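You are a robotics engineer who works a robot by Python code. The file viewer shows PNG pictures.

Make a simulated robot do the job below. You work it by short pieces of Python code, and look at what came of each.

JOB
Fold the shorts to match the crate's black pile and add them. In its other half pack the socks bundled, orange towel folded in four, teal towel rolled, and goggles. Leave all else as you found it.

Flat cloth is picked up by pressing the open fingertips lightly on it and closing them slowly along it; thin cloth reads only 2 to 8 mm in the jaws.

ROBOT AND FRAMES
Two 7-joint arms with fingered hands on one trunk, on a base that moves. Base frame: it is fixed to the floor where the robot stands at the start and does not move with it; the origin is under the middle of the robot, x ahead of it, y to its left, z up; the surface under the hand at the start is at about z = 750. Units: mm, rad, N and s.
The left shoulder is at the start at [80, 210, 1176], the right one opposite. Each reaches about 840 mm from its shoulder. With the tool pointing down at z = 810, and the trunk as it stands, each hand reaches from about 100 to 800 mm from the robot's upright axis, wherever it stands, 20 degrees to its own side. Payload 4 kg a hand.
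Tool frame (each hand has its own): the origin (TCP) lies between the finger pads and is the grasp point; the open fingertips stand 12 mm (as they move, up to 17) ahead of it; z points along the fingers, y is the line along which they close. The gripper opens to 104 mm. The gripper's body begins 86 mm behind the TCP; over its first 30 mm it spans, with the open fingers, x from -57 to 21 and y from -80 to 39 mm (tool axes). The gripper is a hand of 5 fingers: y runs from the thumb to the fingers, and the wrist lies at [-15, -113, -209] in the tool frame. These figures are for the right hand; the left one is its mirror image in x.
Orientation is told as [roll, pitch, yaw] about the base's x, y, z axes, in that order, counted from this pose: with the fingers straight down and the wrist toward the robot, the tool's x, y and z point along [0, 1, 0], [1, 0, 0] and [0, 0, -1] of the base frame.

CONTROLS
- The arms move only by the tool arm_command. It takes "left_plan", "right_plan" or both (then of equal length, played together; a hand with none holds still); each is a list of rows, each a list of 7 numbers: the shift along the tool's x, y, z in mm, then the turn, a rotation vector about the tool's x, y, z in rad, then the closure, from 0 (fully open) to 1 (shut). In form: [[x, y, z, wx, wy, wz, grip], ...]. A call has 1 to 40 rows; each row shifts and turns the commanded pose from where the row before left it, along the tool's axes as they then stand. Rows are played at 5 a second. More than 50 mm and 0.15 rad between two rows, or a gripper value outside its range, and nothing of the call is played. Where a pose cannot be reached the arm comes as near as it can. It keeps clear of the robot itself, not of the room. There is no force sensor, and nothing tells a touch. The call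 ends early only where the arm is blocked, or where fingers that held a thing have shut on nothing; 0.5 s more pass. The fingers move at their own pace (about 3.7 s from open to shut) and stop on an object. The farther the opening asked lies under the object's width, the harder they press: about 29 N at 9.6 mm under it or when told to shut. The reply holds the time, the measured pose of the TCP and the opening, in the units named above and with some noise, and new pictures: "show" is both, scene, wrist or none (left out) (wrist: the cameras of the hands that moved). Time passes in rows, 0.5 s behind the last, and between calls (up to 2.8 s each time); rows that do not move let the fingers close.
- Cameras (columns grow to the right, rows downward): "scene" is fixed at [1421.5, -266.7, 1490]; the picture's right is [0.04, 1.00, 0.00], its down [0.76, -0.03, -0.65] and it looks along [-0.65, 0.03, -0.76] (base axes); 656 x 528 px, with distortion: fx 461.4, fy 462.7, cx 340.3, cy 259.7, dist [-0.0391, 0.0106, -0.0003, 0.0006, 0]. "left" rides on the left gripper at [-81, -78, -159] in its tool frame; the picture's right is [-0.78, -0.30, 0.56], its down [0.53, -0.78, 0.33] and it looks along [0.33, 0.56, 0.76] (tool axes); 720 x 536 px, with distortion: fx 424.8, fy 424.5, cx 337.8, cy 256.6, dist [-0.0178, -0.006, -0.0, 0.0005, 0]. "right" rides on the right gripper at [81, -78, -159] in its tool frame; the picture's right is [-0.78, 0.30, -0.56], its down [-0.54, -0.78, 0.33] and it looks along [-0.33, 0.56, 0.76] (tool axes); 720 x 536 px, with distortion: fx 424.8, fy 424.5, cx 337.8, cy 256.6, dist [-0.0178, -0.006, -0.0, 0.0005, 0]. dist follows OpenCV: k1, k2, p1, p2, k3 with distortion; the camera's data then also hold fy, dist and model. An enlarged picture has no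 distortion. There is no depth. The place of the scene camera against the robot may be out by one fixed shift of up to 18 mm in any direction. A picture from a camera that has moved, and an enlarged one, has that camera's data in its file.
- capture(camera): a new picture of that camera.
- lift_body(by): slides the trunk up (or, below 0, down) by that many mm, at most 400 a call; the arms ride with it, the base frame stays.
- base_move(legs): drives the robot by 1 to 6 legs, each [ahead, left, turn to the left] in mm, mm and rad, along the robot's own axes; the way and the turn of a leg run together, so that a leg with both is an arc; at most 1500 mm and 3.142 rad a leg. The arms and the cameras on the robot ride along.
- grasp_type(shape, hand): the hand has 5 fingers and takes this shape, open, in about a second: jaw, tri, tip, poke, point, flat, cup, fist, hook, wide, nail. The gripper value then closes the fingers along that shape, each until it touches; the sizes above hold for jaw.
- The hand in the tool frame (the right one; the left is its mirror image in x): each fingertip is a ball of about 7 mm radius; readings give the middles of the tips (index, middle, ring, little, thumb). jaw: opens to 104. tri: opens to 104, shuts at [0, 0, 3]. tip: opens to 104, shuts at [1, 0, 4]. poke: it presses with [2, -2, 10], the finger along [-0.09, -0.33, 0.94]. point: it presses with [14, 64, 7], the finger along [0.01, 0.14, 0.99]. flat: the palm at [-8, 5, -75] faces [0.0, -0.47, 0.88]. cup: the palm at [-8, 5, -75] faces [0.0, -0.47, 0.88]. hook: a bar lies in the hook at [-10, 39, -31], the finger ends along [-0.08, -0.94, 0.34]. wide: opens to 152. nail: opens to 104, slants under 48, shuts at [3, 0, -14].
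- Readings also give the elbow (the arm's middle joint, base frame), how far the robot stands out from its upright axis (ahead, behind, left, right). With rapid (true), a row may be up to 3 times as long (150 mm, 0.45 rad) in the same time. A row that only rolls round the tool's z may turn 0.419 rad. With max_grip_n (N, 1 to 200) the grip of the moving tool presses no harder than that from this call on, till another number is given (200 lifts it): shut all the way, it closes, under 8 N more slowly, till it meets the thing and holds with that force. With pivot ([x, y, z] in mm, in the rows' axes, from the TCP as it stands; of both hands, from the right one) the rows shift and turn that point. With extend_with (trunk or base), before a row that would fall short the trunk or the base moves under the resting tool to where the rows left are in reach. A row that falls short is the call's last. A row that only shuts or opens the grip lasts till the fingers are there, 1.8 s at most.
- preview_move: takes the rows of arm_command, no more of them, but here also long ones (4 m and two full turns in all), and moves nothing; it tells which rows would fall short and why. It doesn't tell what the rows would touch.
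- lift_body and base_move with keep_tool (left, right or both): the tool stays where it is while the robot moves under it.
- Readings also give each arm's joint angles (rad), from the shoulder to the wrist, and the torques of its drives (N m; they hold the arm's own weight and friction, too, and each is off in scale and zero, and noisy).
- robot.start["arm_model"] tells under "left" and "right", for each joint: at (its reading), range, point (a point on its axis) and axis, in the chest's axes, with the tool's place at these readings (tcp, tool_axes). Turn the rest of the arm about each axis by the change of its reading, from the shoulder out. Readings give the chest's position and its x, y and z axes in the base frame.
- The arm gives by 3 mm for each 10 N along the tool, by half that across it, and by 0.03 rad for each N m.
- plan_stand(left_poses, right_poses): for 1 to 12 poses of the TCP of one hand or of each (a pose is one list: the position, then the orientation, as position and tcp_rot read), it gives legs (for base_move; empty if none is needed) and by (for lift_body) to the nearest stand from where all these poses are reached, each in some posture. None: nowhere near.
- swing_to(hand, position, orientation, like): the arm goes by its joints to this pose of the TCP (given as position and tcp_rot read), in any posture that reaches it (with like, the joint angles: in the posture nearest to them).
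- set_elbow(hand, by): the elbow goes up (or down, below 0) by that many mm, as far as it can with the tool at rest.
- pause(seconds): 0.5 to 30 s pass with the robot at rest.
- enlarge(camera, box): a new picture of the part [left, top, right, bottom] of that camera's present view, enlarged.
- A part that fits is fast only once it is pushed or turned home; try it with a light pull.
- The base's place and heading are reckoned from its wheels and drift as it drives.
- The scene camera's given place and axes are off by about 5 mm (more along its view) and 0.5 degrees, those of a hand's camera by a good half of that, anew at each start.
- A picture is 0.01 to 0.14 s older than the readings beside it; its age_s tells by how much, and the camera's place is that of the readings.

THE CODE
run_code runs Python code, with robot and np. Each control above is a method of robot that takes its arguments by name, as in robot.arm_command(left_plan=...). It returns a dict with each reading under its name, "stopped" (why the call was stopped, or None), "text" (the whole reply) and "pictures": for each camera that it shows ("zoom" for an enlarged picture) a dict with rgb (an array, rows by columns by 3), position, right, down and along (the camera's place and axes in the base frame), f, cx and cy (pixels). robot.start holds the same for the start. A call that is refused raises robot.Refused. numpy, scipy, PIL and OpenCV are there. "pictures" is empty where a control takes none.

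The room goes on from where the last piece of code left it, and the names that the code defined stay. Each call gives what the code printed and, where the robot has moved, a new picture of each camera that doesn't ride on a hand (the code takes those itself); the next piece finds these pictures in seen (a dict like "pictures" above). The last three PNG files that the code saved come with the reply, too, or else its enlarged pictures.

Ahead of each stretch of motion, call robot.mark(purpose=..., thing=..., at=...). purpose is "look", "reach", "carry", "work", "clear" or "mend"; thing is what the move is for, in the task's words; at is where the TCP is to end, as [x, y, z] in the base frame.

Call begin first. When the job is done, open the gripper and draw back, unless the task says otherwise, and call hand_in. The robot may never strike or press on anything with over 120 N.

Request:
begin()

```text
The code runs in /workdir/runs/start0.
clock: 0.0
left_position: [473.9, 137.4, 989.0]
left_tcp_rot: [-0.002, 0.002, 0.003]
left_grip_width: 103.7
left_shape: jaw
left_fingertips: [[-6.3, 57.7, 2.3], [10.8, 58.8, 4.0], [28.0, 60.3, 0.3], [43.6, 57.3, -18.5], [0.2, -59.5, 1.7]]
left_joint angles: [-1.037, 1.031, 1.063, 2.023, -0.801, -1.689, -0.559]
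left_joint torques: [0.42, 8.73, -2.74, 2.31, 0.38, 0.78, -0.06]
left_elbow: [193.0, -16.0, 1014.0]
right_position: [551.5, -254.6, 986.3]
right_tcp_rot: [0.002, 0.002, 0.0]
right_grip_width: 103.7
right_shape: jaw
right_fingertips: [[6.4, 57.5, 3.0], [-10.4, 58.7, 4.8], [-28.0, 58.9, -0.1], [-42.7, 57.5, -19.6], [-0.4, -59.3, 2.1]]
right_joint angles: [0.693, 0.923, -0.726, 1.721, 0.56, -1.709, 0.305]
right_joint torques: [0.2, 10.86, 4.15, 4.46, -0.19, 1.25, 0.03]
right_elbow: [249.0, -367.0, 983.0]
trunk travel left (down, up): [-551.0, 289.0]
robot x, y, heading: [-2.6, 2.6, 0.001]
stands out: [630.0, 270.0, 300.0, 440.0]
chest position: [3.0, -1.2, 1175.8]
chest axes: [[1.0, 0.0, -0.0025], [0.0, 1.0, 0.001], [0.0025, -0.001, 1.0]]
at 0 s; pictures: scene
```

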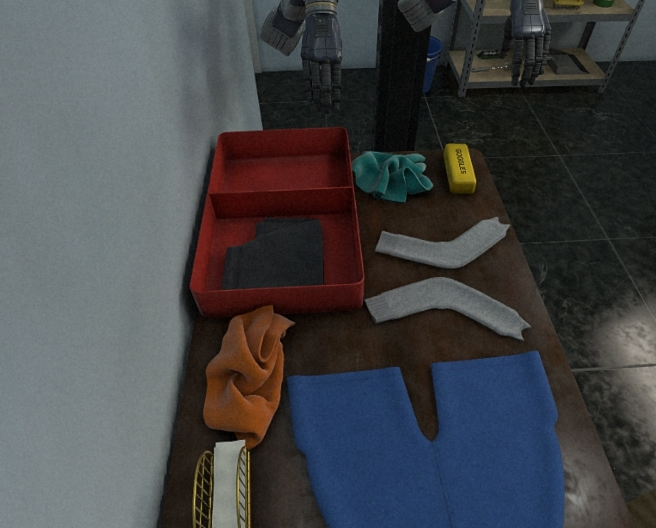

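```python
from PIL import Image
import json
print(robot.start.keys())
for k,v in robot.start.items():
    if k not in('pictures','text'): print(k, v)
def save(p,name,scale=1):
    im=Image.fromarray(np.asarray(p['rgb']).astype(np.uint8))
    if scale!=1: im=im.resize((int(im.width*scale),int(im.height*scale)),Image.LANCZOS)
    im.save(name)
P0={}
for c in ['scene','left','right']:
    r=robot.capture(camera=c)
    P0[c]=r['pictures'][c]
    print(c,{k:v for k,v in P0[c].items() if k!='rgb'})
save(P0['scene'],'s.png',2);save(P0['left'],'l.png',1.5);save(P0['right'],'r.png',1.5)
```

```text
dict_keys(['stopped', 'text', 'clock', 'left_position', 'left_tcp_rot', 'left_grip_width', 'left_shape', 'left_fingertips', 'left_joint angles', 'left_joint torques', 'left_elbow', 'right_position', 'right_tcp_rot', 'right_grip_width', 'right_shape', 'right_fingertips', 'right_joint angles', 'right_joint torques', 'right_elbow', 'trunk travel left (down, up)', 'robot x, y, heading', 'stands out', 'chest position', 'chest axes', 'pictures', 'arm_model'])
stopped None
clock 0.0
left_position [473.9, 137.4, 989.0]
left_tcp_rot [-0.002, 0.002, 0.003]
left_grip_width 103.7
left_shape jaw
left_fingertips [[-6.3, 57.7, 2.3], [10.8, 58.8, 4.0], [28.0, 60.3, 0.3], [43.6, 57.3, -18.5], [0.2, -59.5, 1.7]]
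left_joint angles [-1.037, 1.031, 1.063, 2.023, -0.801, -1.689, -0.559]
left_joint torques [0.42, 8.73, -2.74, 2.31, 0.38, 0.78, -0.06]
left_elbow [193.0, -16.0, 1014.0]
right_position [551.5, -254.6, 986.3]
right_tcp_rot [0.002, 0.002, 0.0]
right_grip_width 103.7
right_shape jaw
right_fingertips [[6.4, 57.5, 3.0], [-10.4, 58.7, 4.8], [-28.0, 58.9, -0.1], [-42.7, 57.5, -19.6], [-0.4, -59.3, 2.1]]
right_joint angles [0.693, 0.923, -0.726, 1.721, 0.56, -1.709, 0.305]
right_joint torques [0.2, 10.86, 4.15, 4.46, -0.19, 1.25, 0.03]
right_elbow [249.0, -367.0, 983.0]
trunk travel left (down, up) [-551.0, 289.0]
robot x, y, heading [-2.6, 2.6, 0.001]
stands out [630.0, 270.0, 300.0, 440.0]
chest position [3.0, -1.2, 1175.8]
chest axes [[1.0, 0.0, -0.0025], [0.0, 1.0, 0.001], [0.0025, -0.001, 1.0]]
arm_model {'left': {'at': [-1.03742, 1.03236, 1.06256, 2.02336, -0.80146, -1.6893, -0.55763], 'range': [[-1.8675, 1.8675], [-1.15192, 2.16421], [-2.56563, 2.56563], [0.03491, 2.56563], [-2.86234, 2.86234], [-2.00713, 2.00713], [-3.00197, 3.00197]], 'point': [[76.8, 211.3, 70.1], [77.0, 211.2, 0.1], [116.4, 144.6, -45.9], [190.8, -15.3, -161.6], [232.7, 46.9, -98.4], [354.7, 155.0, 24.2], [397.0, 154.9, -31.6]], 'axis': [[-0.0025, 0.001, 1.0], [-0.8611, -0.5085, -0.0017], [-0.4378, 0.7398, 0.5109], [-0.1932, -0.6324, 0.7501], [-0.5983, -0.5301, -0.6009], [0.4243, -0.8457, 0.3236], [-0.6042, 0.0018, 0.7968]], 'slides': [False, False, False, False, False, False, False], 'tcp': [468.9, 139.4, -184.6], 'tool_axes': [[-0.003, 1.0, -0.0045], [1.0, 0.0031, 0.003], [0.003, -0.0045, -1.0]]}, 'right': {'at': [0.69307, 0.92328, -0.72641, 1.72124, 0.5599, -1.70955, 0.30456], 'range': [[-1.8675, 1.8675], [-1.15192, 2.16421], [-2.56563, 2.56563], [0.03491, 2.56563], [-2.86234, 2.86234], [-2.00713,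 2.00713], [-3.00197, 3.00197]], 'point': [[76.8, -208.7, 70.5], [77.0, -208.8, 0.5], [132.4, -254.7, -53.6], [246.2, -366.3, -191.8], [295.9, -328.3, -116.3], [432.3, -267.6, 22.7], [474.6, -267.6, -33.0]], 'axis': [[0.0025, -0.001, -1.0], [-0.6388, -0.7693, -0.0008], [0.6152, -0.5102, -0.6011], [-0.1708, -0.8305, 0.5302], [0.6688, 0.2975, 0.6814], [0.2396, -0.9538, 0.1812], [0.6046, 0.0006, -0.7966]], 'slides': [False, False, False, False, False, False, False], 'tcp': [546.5, -252.5, -186.1], 'tool_axes': [[-0.0008, 1.0, 0.0001], [1.0, 0.0008, 0.0034], [0.0034, 0.0001, -1.0]]}}
scene {'position': array([1421.5, -266.7, 1490. ]), 'right': array([0.045, 0.999, 0.   ]), 'down': array([ 0.7575, -0.0341, -0.6519]), 'along': array([-0.6513,  0.0293, -0.7583]), 'f': 461.4, 'cx': 340.3, 'cy': 259.7, 'fy': 462.7, 'dist': array([-0.0391,  0.0106, -0.0003,  0.0006,  0.    ]), 'model': 'radial', 'age_s': 0.107}
left {'position': array([ 396.7,   57. , 1147.8]), 'right': array([-0.297 , -0.778 , -0.5537]), 'down': array([-0.7789,  0.5328, -0.3307]), 'along': array([ 0.5523,  0.3331, -0.7643]), 'f': 424.8, 'cx': 337.8, 'cy': 256.6, 'fy': 424.5, 'dist': array([-0.0178, -0.006 , -0.    ,  0.0005,  0.    ]), 'model': 'radial', 'age_s': 0.081}
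right {'position': array([ 473.7, -173.8, 1145.9]), 'right': array([ 0.2975, -0.7775,  0.5542]), 'down': array([-0.7784, -0.5336, -0.3308]), 'along': array([ 0.5529, -0.3329, -0.7639]), 'f': 424.8, 'cx': 337.8, 'cy': 256.6, 'fy': 424.5, 'dist': array([-0.0178, -0.006 , -0.    ,  0.0005,  0.    ]), 'model': 'radial', 'age_s': 0.101}
at 0 s; pictures: s.png, l.png, r.png
```

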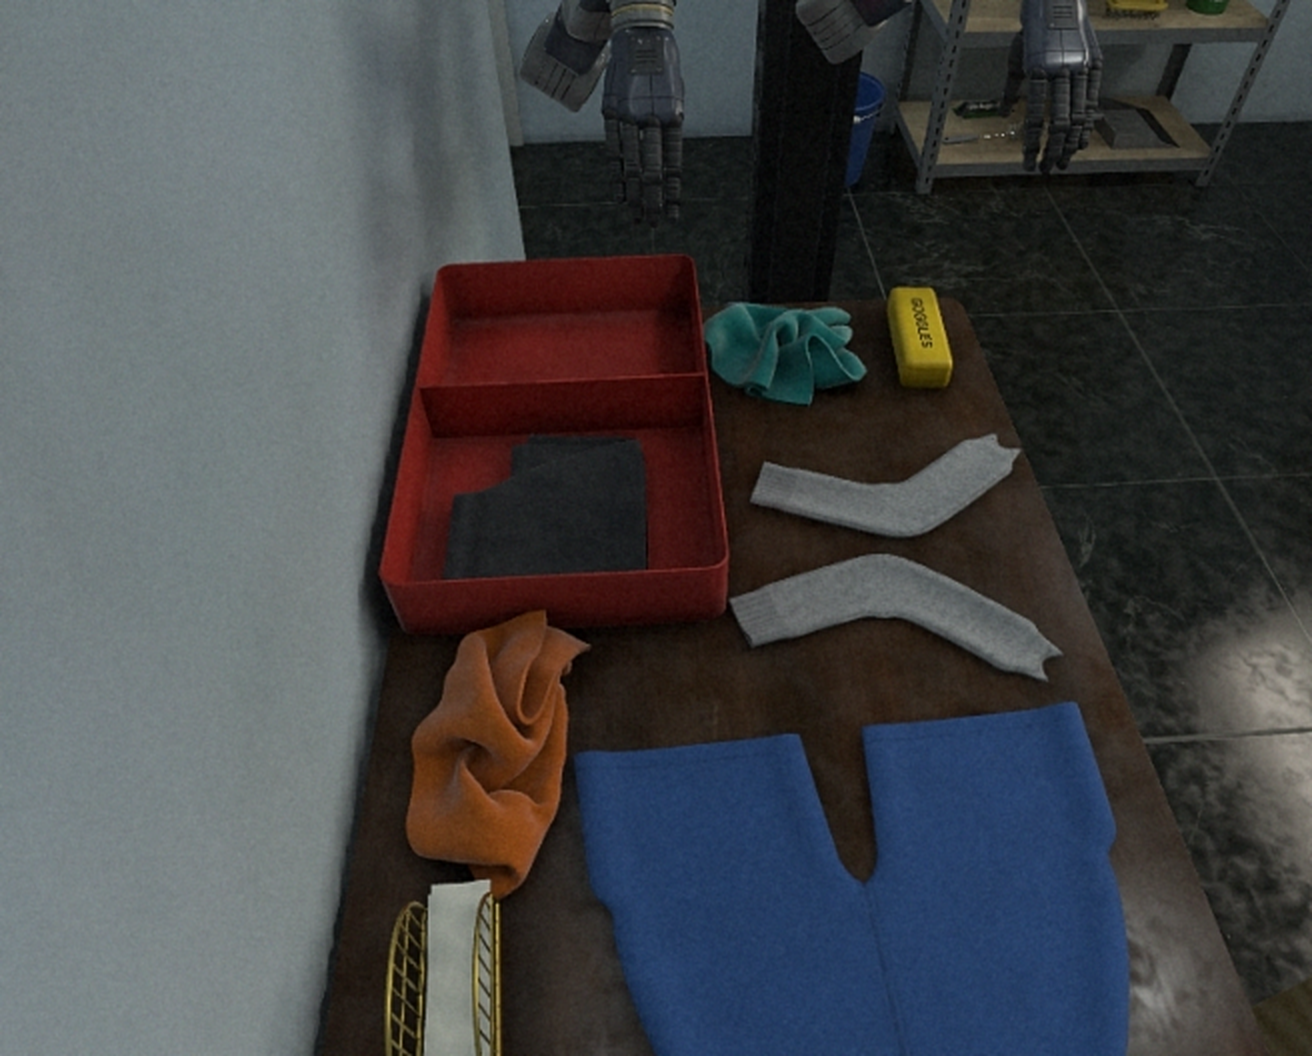

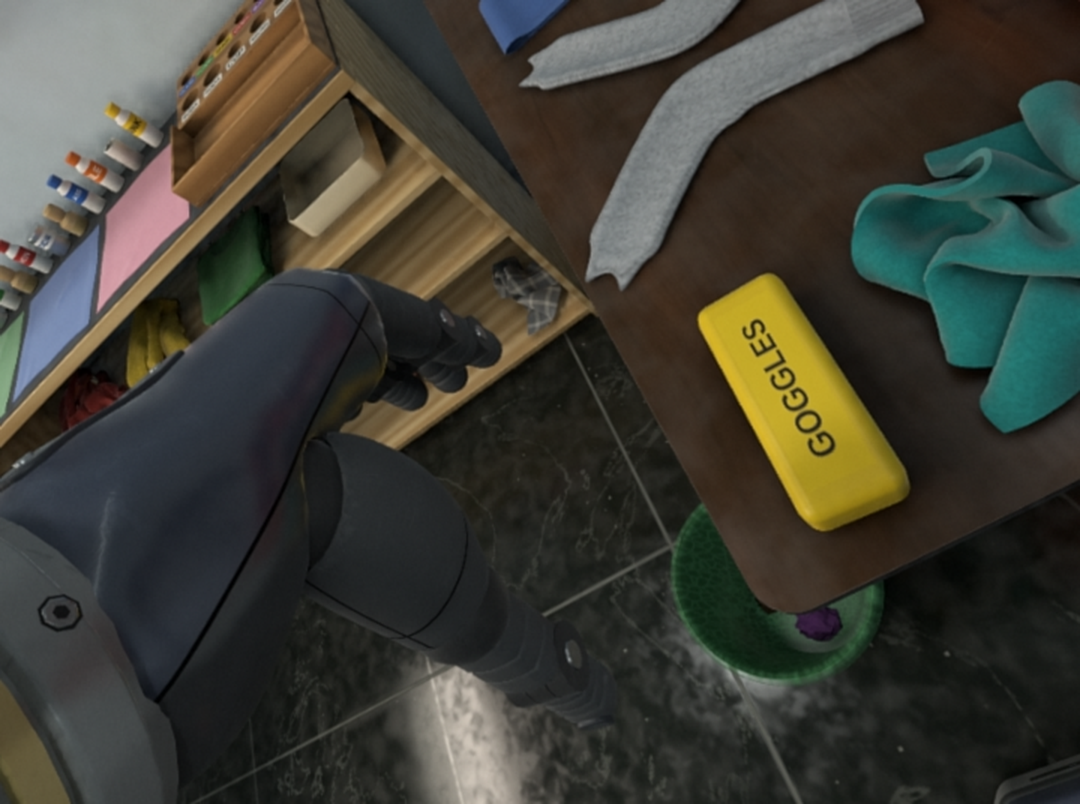

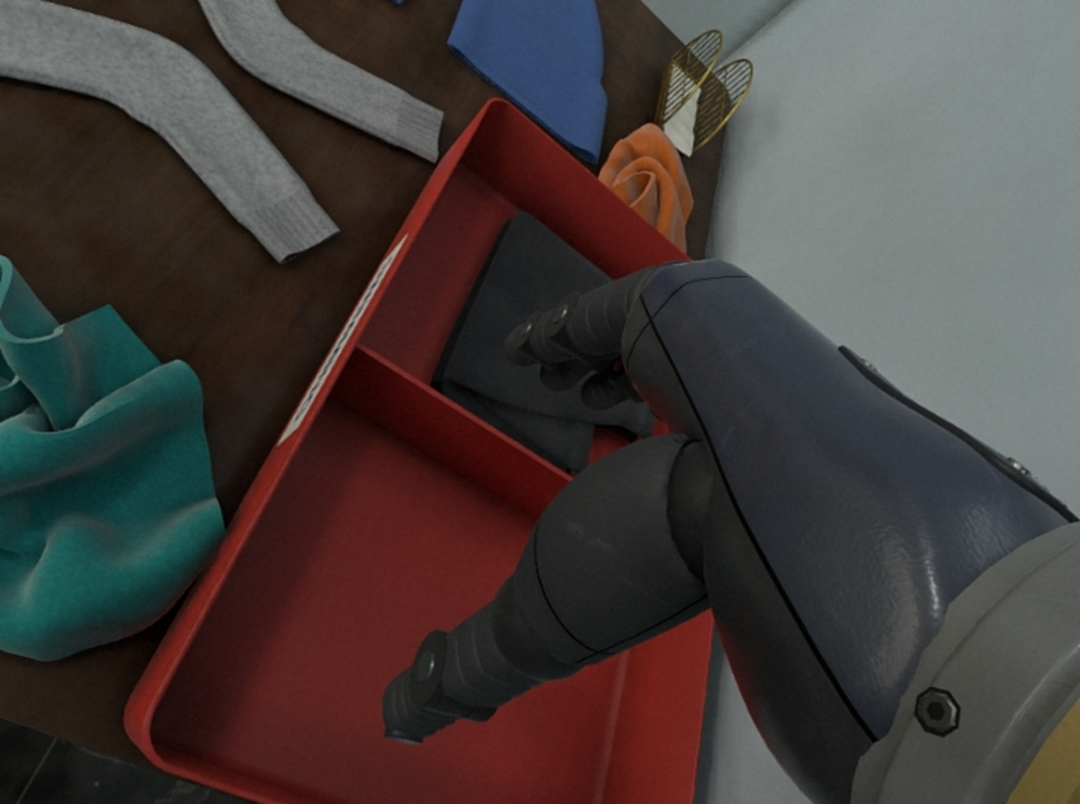

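```python
import cv2
from PIL import ImageDraw
from scipy.spatial.transform import Rotation as Rot
def camK(p):
    return np.array([[p['f'],0,p['cx']],[0,p.get('fy',p['f']),p['cy']],[0,0,1.]]), np.array(p.get('dist',np.zeros(5)),float)
def camR(p): return np.array([p['right'],p['down'],p['along']],float)
def ray(p,u,v):
    K,d=camK(p); x=cv2.undistortPoints(np.array([[[u,v]]],float),K,d)[0,0]
    r=camR(p).T@np.array([x[0],x[1],1.]); return r/np.linalg.norm(r)
def hit(p,u,v,z=750):
    r=ray(p,u,v); o=np.array(p['position'],float); return o+r*(z-o[2])/r[2]
def proj(p,X):
    X=np.atleast_2d(np.array(X,float)); K,d=camK(p)
    c=(X-np.array(p['position']))@camR(p).T
    x=c[:,0]/c[:,2]; y=c[:,1]/c[:,2]; r2=x*x+y*y
    rad=1+d[0]*r2+d[1]*r2*r2
    xd=x*rad+2*d[2]*x*y+d[3]*(r2+2*x*x); yd=y*rad+d[2]*(r2+2*y*y)+2*d[3]*x*y
    uv=np.stack([K[0,0]*xd+K[0,2],K[1,1]*yd+K[1,2]],1)
    uv[(c[:,2]<=0)|(r2>2.5)]=-1e4
    return uv
def tri(obs):
    A=np.zeros((3,3));b=np.zeros(3)
    for p,u,v in obs:
        r=ray(p,u,v);M=np.eye(3)-np.outer(r,r);A+=M;b+=M@np.array(p['position'])
    X=np.linalg.solve(A,b)
    return X,[np.linalg.norm(np.cross(X-np.array(p['position']),ray(p,u,v))) for p,u,v in obs]
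# top view: picture up = +x (ahead), picture left = +y
def ortho(p,name=None,z=750,xr=(300,1500),yr=(-650,250),s=1.0,grid=100,gain=1.0):
    xs=np.arange(xr[1],xr[0],-1/s); ys=np.arange(yr[1],yr[0],-1/s)
    Y,X=np.meshgrid(ys,xs)
    uv=proj(p,np.stack([X.ravel(),Y.ravel(),np.full(X.size,z)],1)).astype(np.float32)
    im=cv2.remap(np.asarray(p['rgb']).astype(np.uint8),uv[:,0].reshape(X.shape),uv[:,1].reshape(X.shape),cv2.INTER_CUBIC)
    if gain!=1: im=(255*(im/255.)**(1/gain)).astype(np.uint8)
    I=Image.fromarray(im)
    if grid:
        D=ImageDraw.Draw(I,'RGBA')
        for x in range(int(np.ceil(xr[0]/grid))*grid,int(xr[1])+1,grid):
            D.line([(0,(xr[1]-x)*s),(I.width,(xr[1]-x)*s)],fill=(255,255,255,70)); D.text((2,(xr[1]-x)*s+1),str(x),fill=(255,255,0,255))
        for y in range(int(np.ceil(yr[0]/grid))*grid,int(yr[1])+1,grid):
            D.line([((yr[1]-y)*s,0),((yr[1]-y)*s,I.height)],fill=(255,255,255,70)); D.text(((yr[1]-y)*s+2,2),str(y),fill=(255,255,0,255))
    if name: I.save(name)
    return I
ortho(P0['scene'],'o.png',gain=1.3)
z1=robot.enlarge(camera='scene',box=[180,110,380,330])['pictures']['zoom']
print({k:v for k,v in z1.items() if k!='rgb'},z1['rgb'].shape)
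def saveg(p,name,g=1.6,scale=1):
    im=(255*(np.asarray(p['rgb'])/255.)**(1/g)).astype(np.uint8); I=Image.fromarray(im)
    if scale!=1: I=I.resize((int(I.width*scale),int(I.height*scale)),Image.LANCZOS)
    I.save(name)
z2=robot.enlarge(camera='scene',box=[210,200,340,304])['pictures']['zoom']
saveg(z1,'z1.png',1.4,1.5);saveg(z2,'z2.png',2,1.5)
```

```text
{'position': array([1421.5, -266.7, 1490. ]), 'right': array([0.045, 0.999, 0.   ]), 'down': array([ 0.7575, -0.0341, -0.6519]), 'along': array([-0.6513,  0.0293, -0.7583]), 'f': 1100.6, 'cx': 473.4, 'cy': 359.0, 'age_s': 0.107} (527, 656, 3)
at 0 s; pictures: o.png, z1.png, z2.png
```

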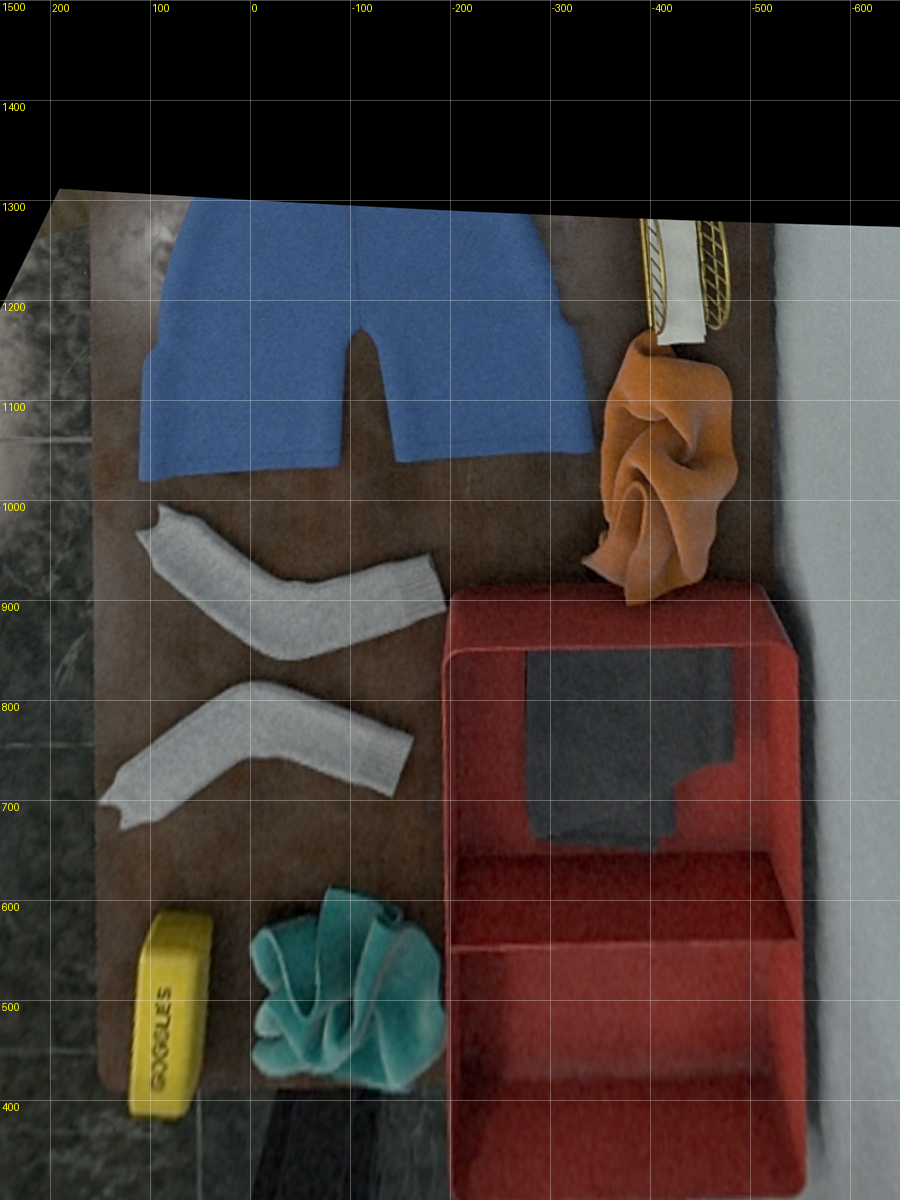

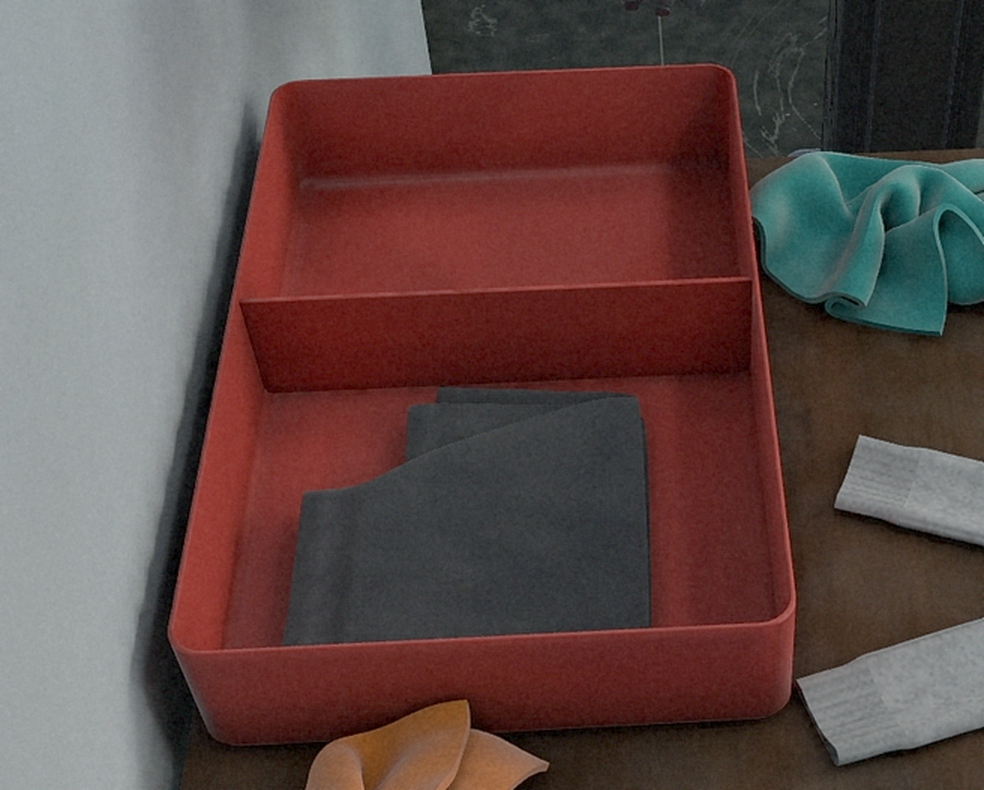

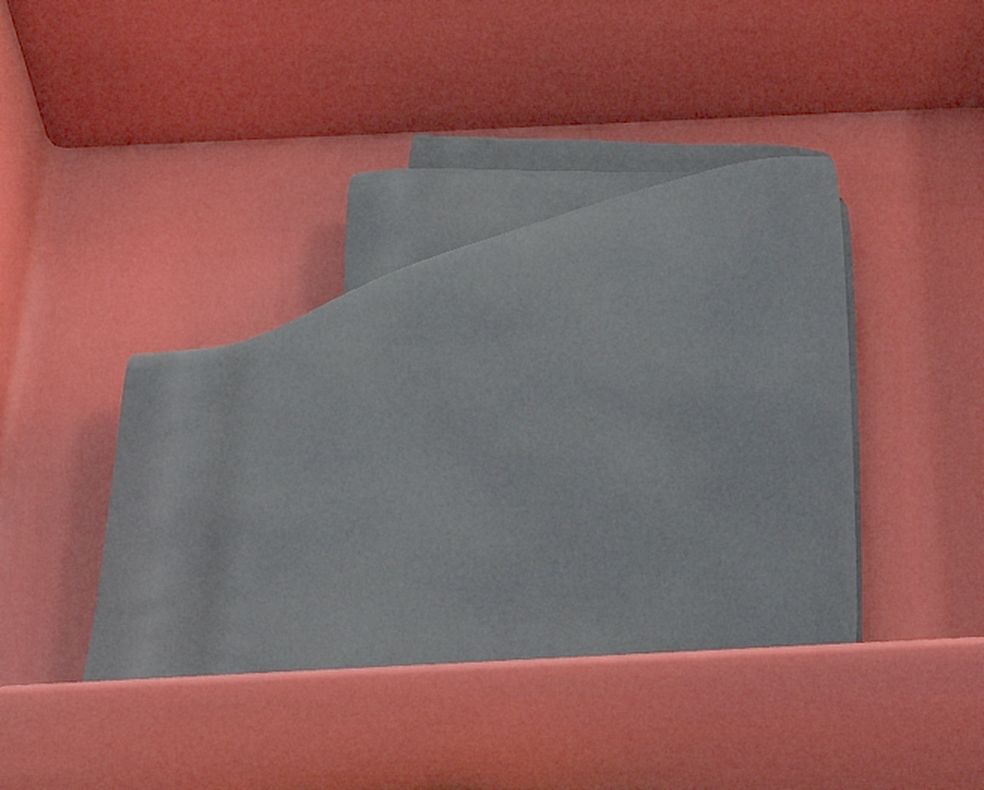

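```python
L=P0['left'];R=P0['right'];S=P0['scene']
for n,(u,v),z in [('shelf foot corner',(592/1.5,315/1.5),0),('shelf foot far',(400/1.5,450/1.5),0),('bin rim',(775/1.5,680/1.5),280),('bin rim l',(672/1.5,580/1.5),280),('table corner',(780/1.5,610/1.5),750)]:
    print(n,hit(L,u,v,z).round())
for z in (700,750,800,850,900): print(z,hit(L,345/1.5,70/1.5,z).round())
ortho(L,'l_floor.png',z=0,xr=(-300,2500),yr=(-500,2000),s=0.4,grid=200,gain=1.5)
ortho(L,'l_top.png',z=750,xr=(300,1300),yr=(-400,400),s=1.0,gain=1.3)
ortho(R,'r_top.png',z=750,xr=(300,1700),yr=(-700,300),s=0.9,gain=1.3)
```

```text
shelf foot corner [1253.  301.    0.]
shelf foot far [1247.  900.    0.]
bin rim [444. 247. 280.]
bin rim l [599. 310. 280.]
table corner [449. 123. 750.]
700 [1390.  318.  700.]
750 [1279.  289.  750.]
800 [1168.  259.  800.]
850 [1057.  230.  850.]
900 [946. 201. 900.]
at 0 s; pictures: l_floor.png, l_top.png, r_top.png
```

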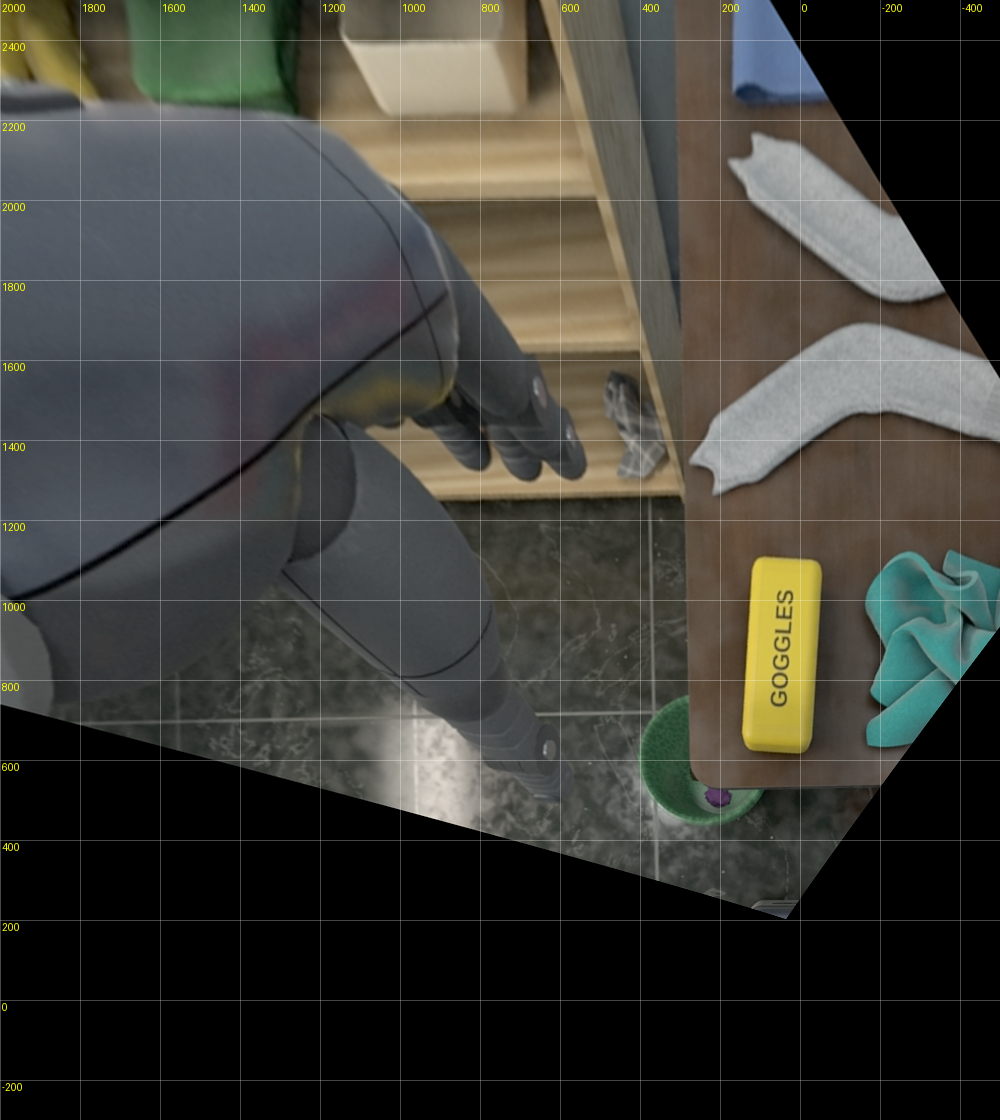

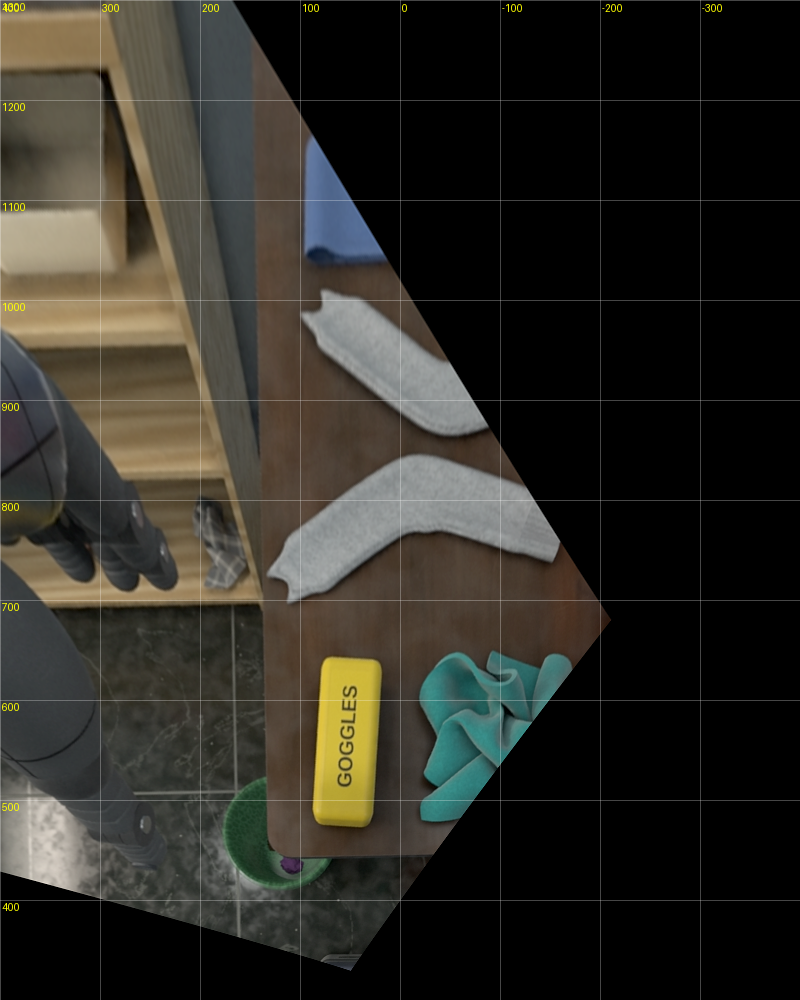

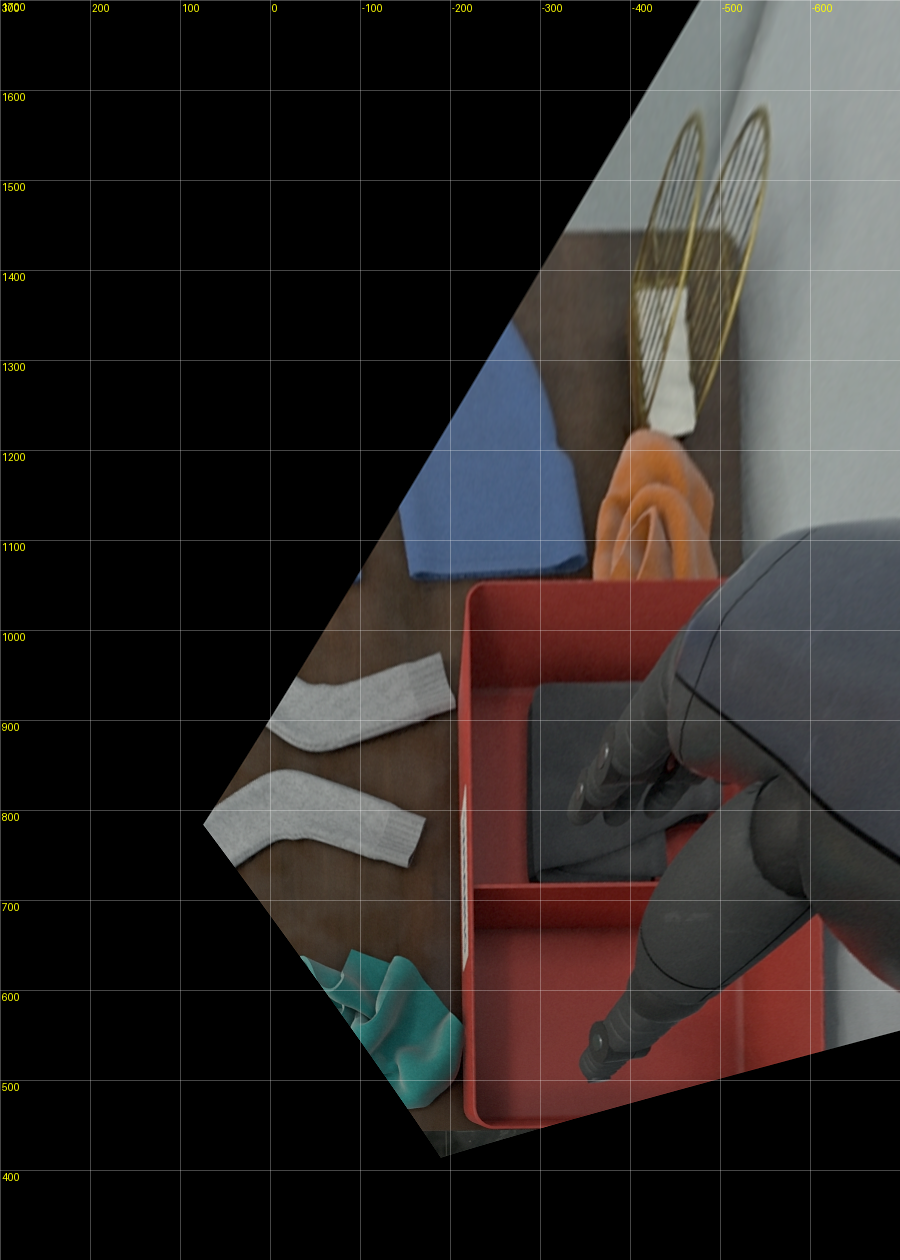

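```python
za=robot.enlarge(camera='right',box=[270,120,470,330])['pictures']['zoom']
zb=robot.enlarge(camera='right',box=[250,0,520,140])['pictures']['zoom']
zc=robot.enlarge(camera='left',box=[420,300,720,536])['pictures']['zoom']
saveg(za,'z1.png',2.2,1.5);saveg(zb,'z2.png',1.5,1.5);saveg(zc,'z3.png',1.8,1.5)
```

```text
at 0 s; pictures: z1.png, z2.png, z3.png
```

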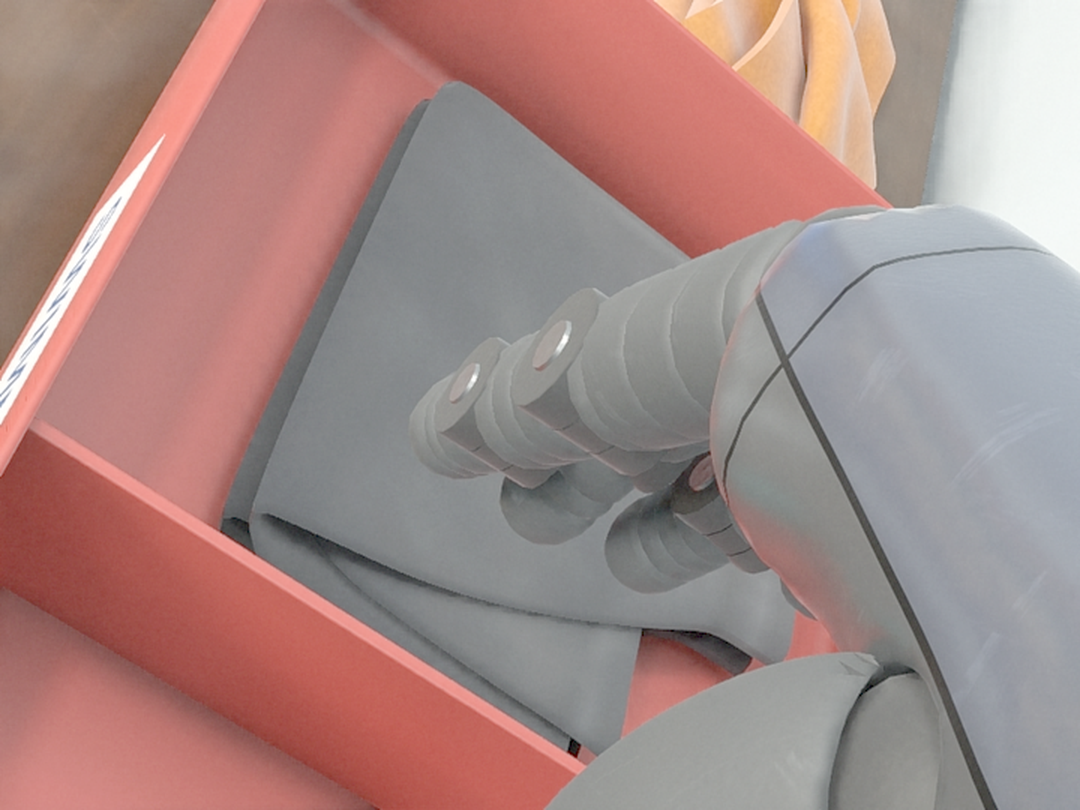

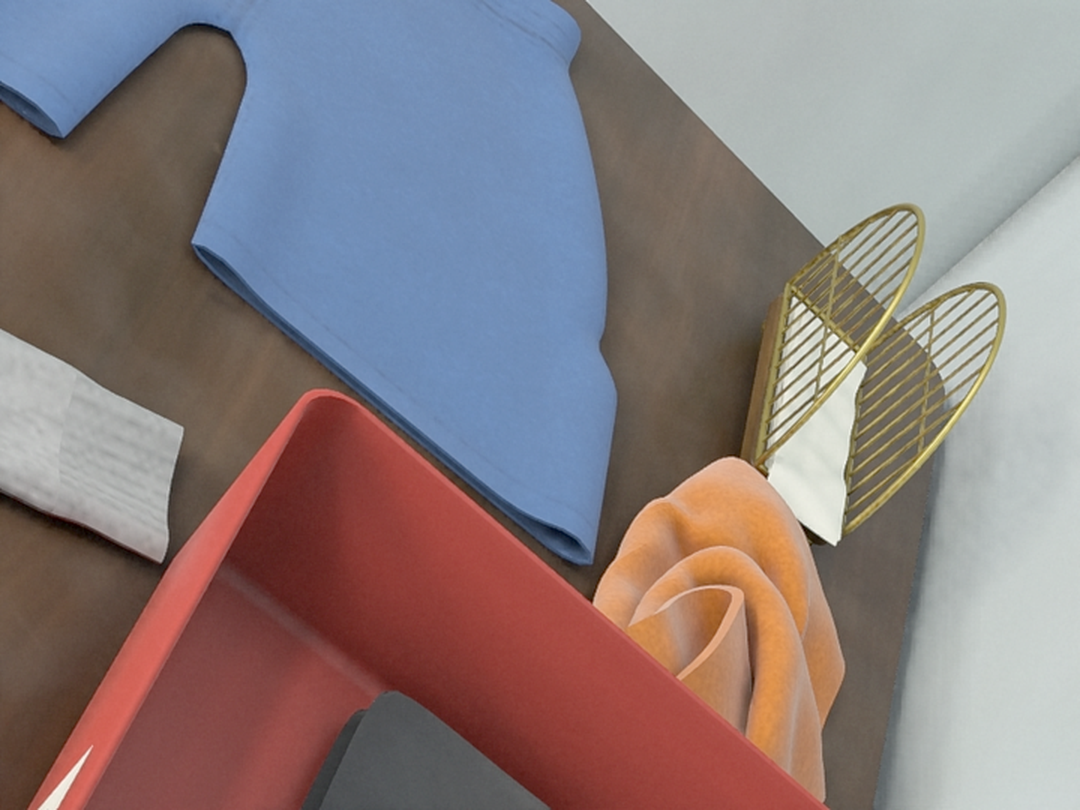

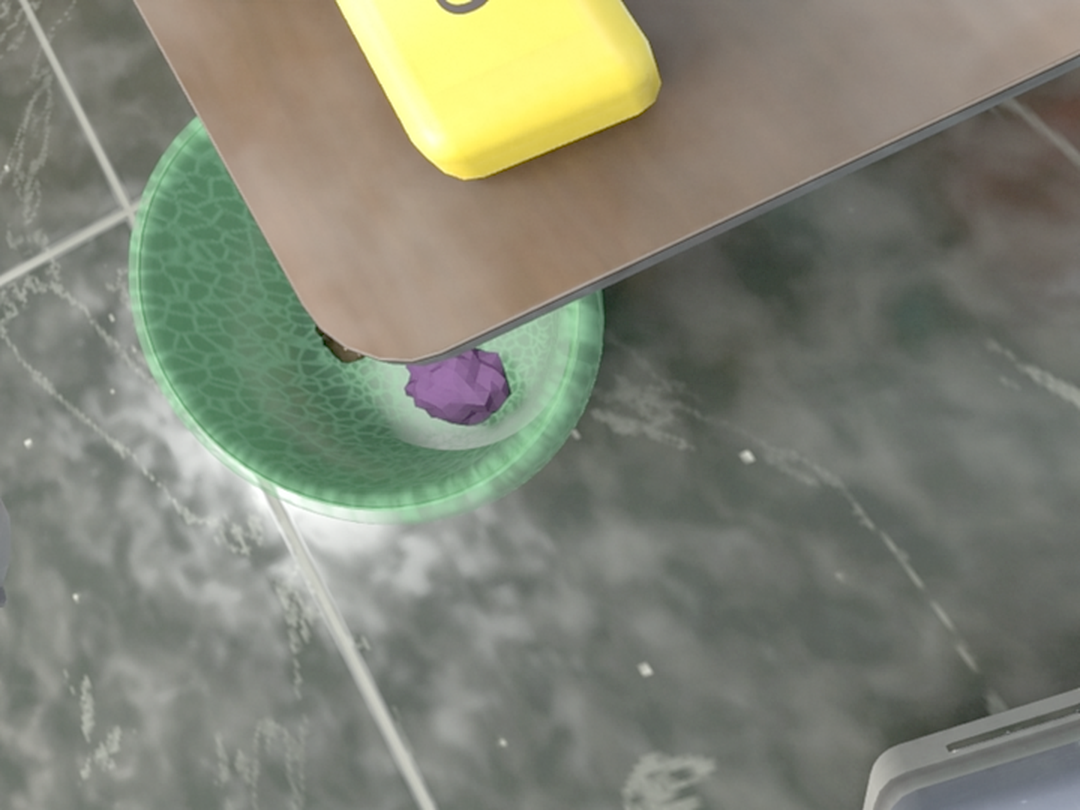

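```python
def gridimg(p,name,g=1.3,scale=1.5,step=50,box=None):
    im=(255*(np.asarray(p['rgb'])/255.)**(1/g)).astype(np.uint8); I=Image.fromarray(im)
    if box is None: box=(0,0,I.width,I.height)
    I=I.crop(box); I=I.resize((int(I.width*scale),int(I.height*scale)),Image.LANCZOS)
    D=ImageDraw.Draw(I,'RGBA')
    for u in range(int(np.ceil(box[0]/step))*step,box[2],step):
        x=(u+.5-box[0])*scale; D.line([(x,0),(x,I.height)],fill=(255,255,255,60)); D.text((x+2,2),str(u),fill=(255,255,0,255))
    for v in range(int(np.ceil(box[1]/step))*step,box[3],step):
        y=(v+.5-box[1])*scale; D.line([(0,y),(I.width,y)],fill=(255,255,255,60)); D.text((2,y+2),str(v),fill=(255,255,0,255))
    I.save(name)
gridimg(S,'a.png',scale=4,step=20,box=(280,120,560,400))
gridimg(L,'b.png',scale=3,step=20,box=(310,0,720,420))
gridimg(R,'c.png',scale=3,step=20,box=(0,0,420,330))
```

```text
at 0 s; pictures: a.png, b.png, c.png
```

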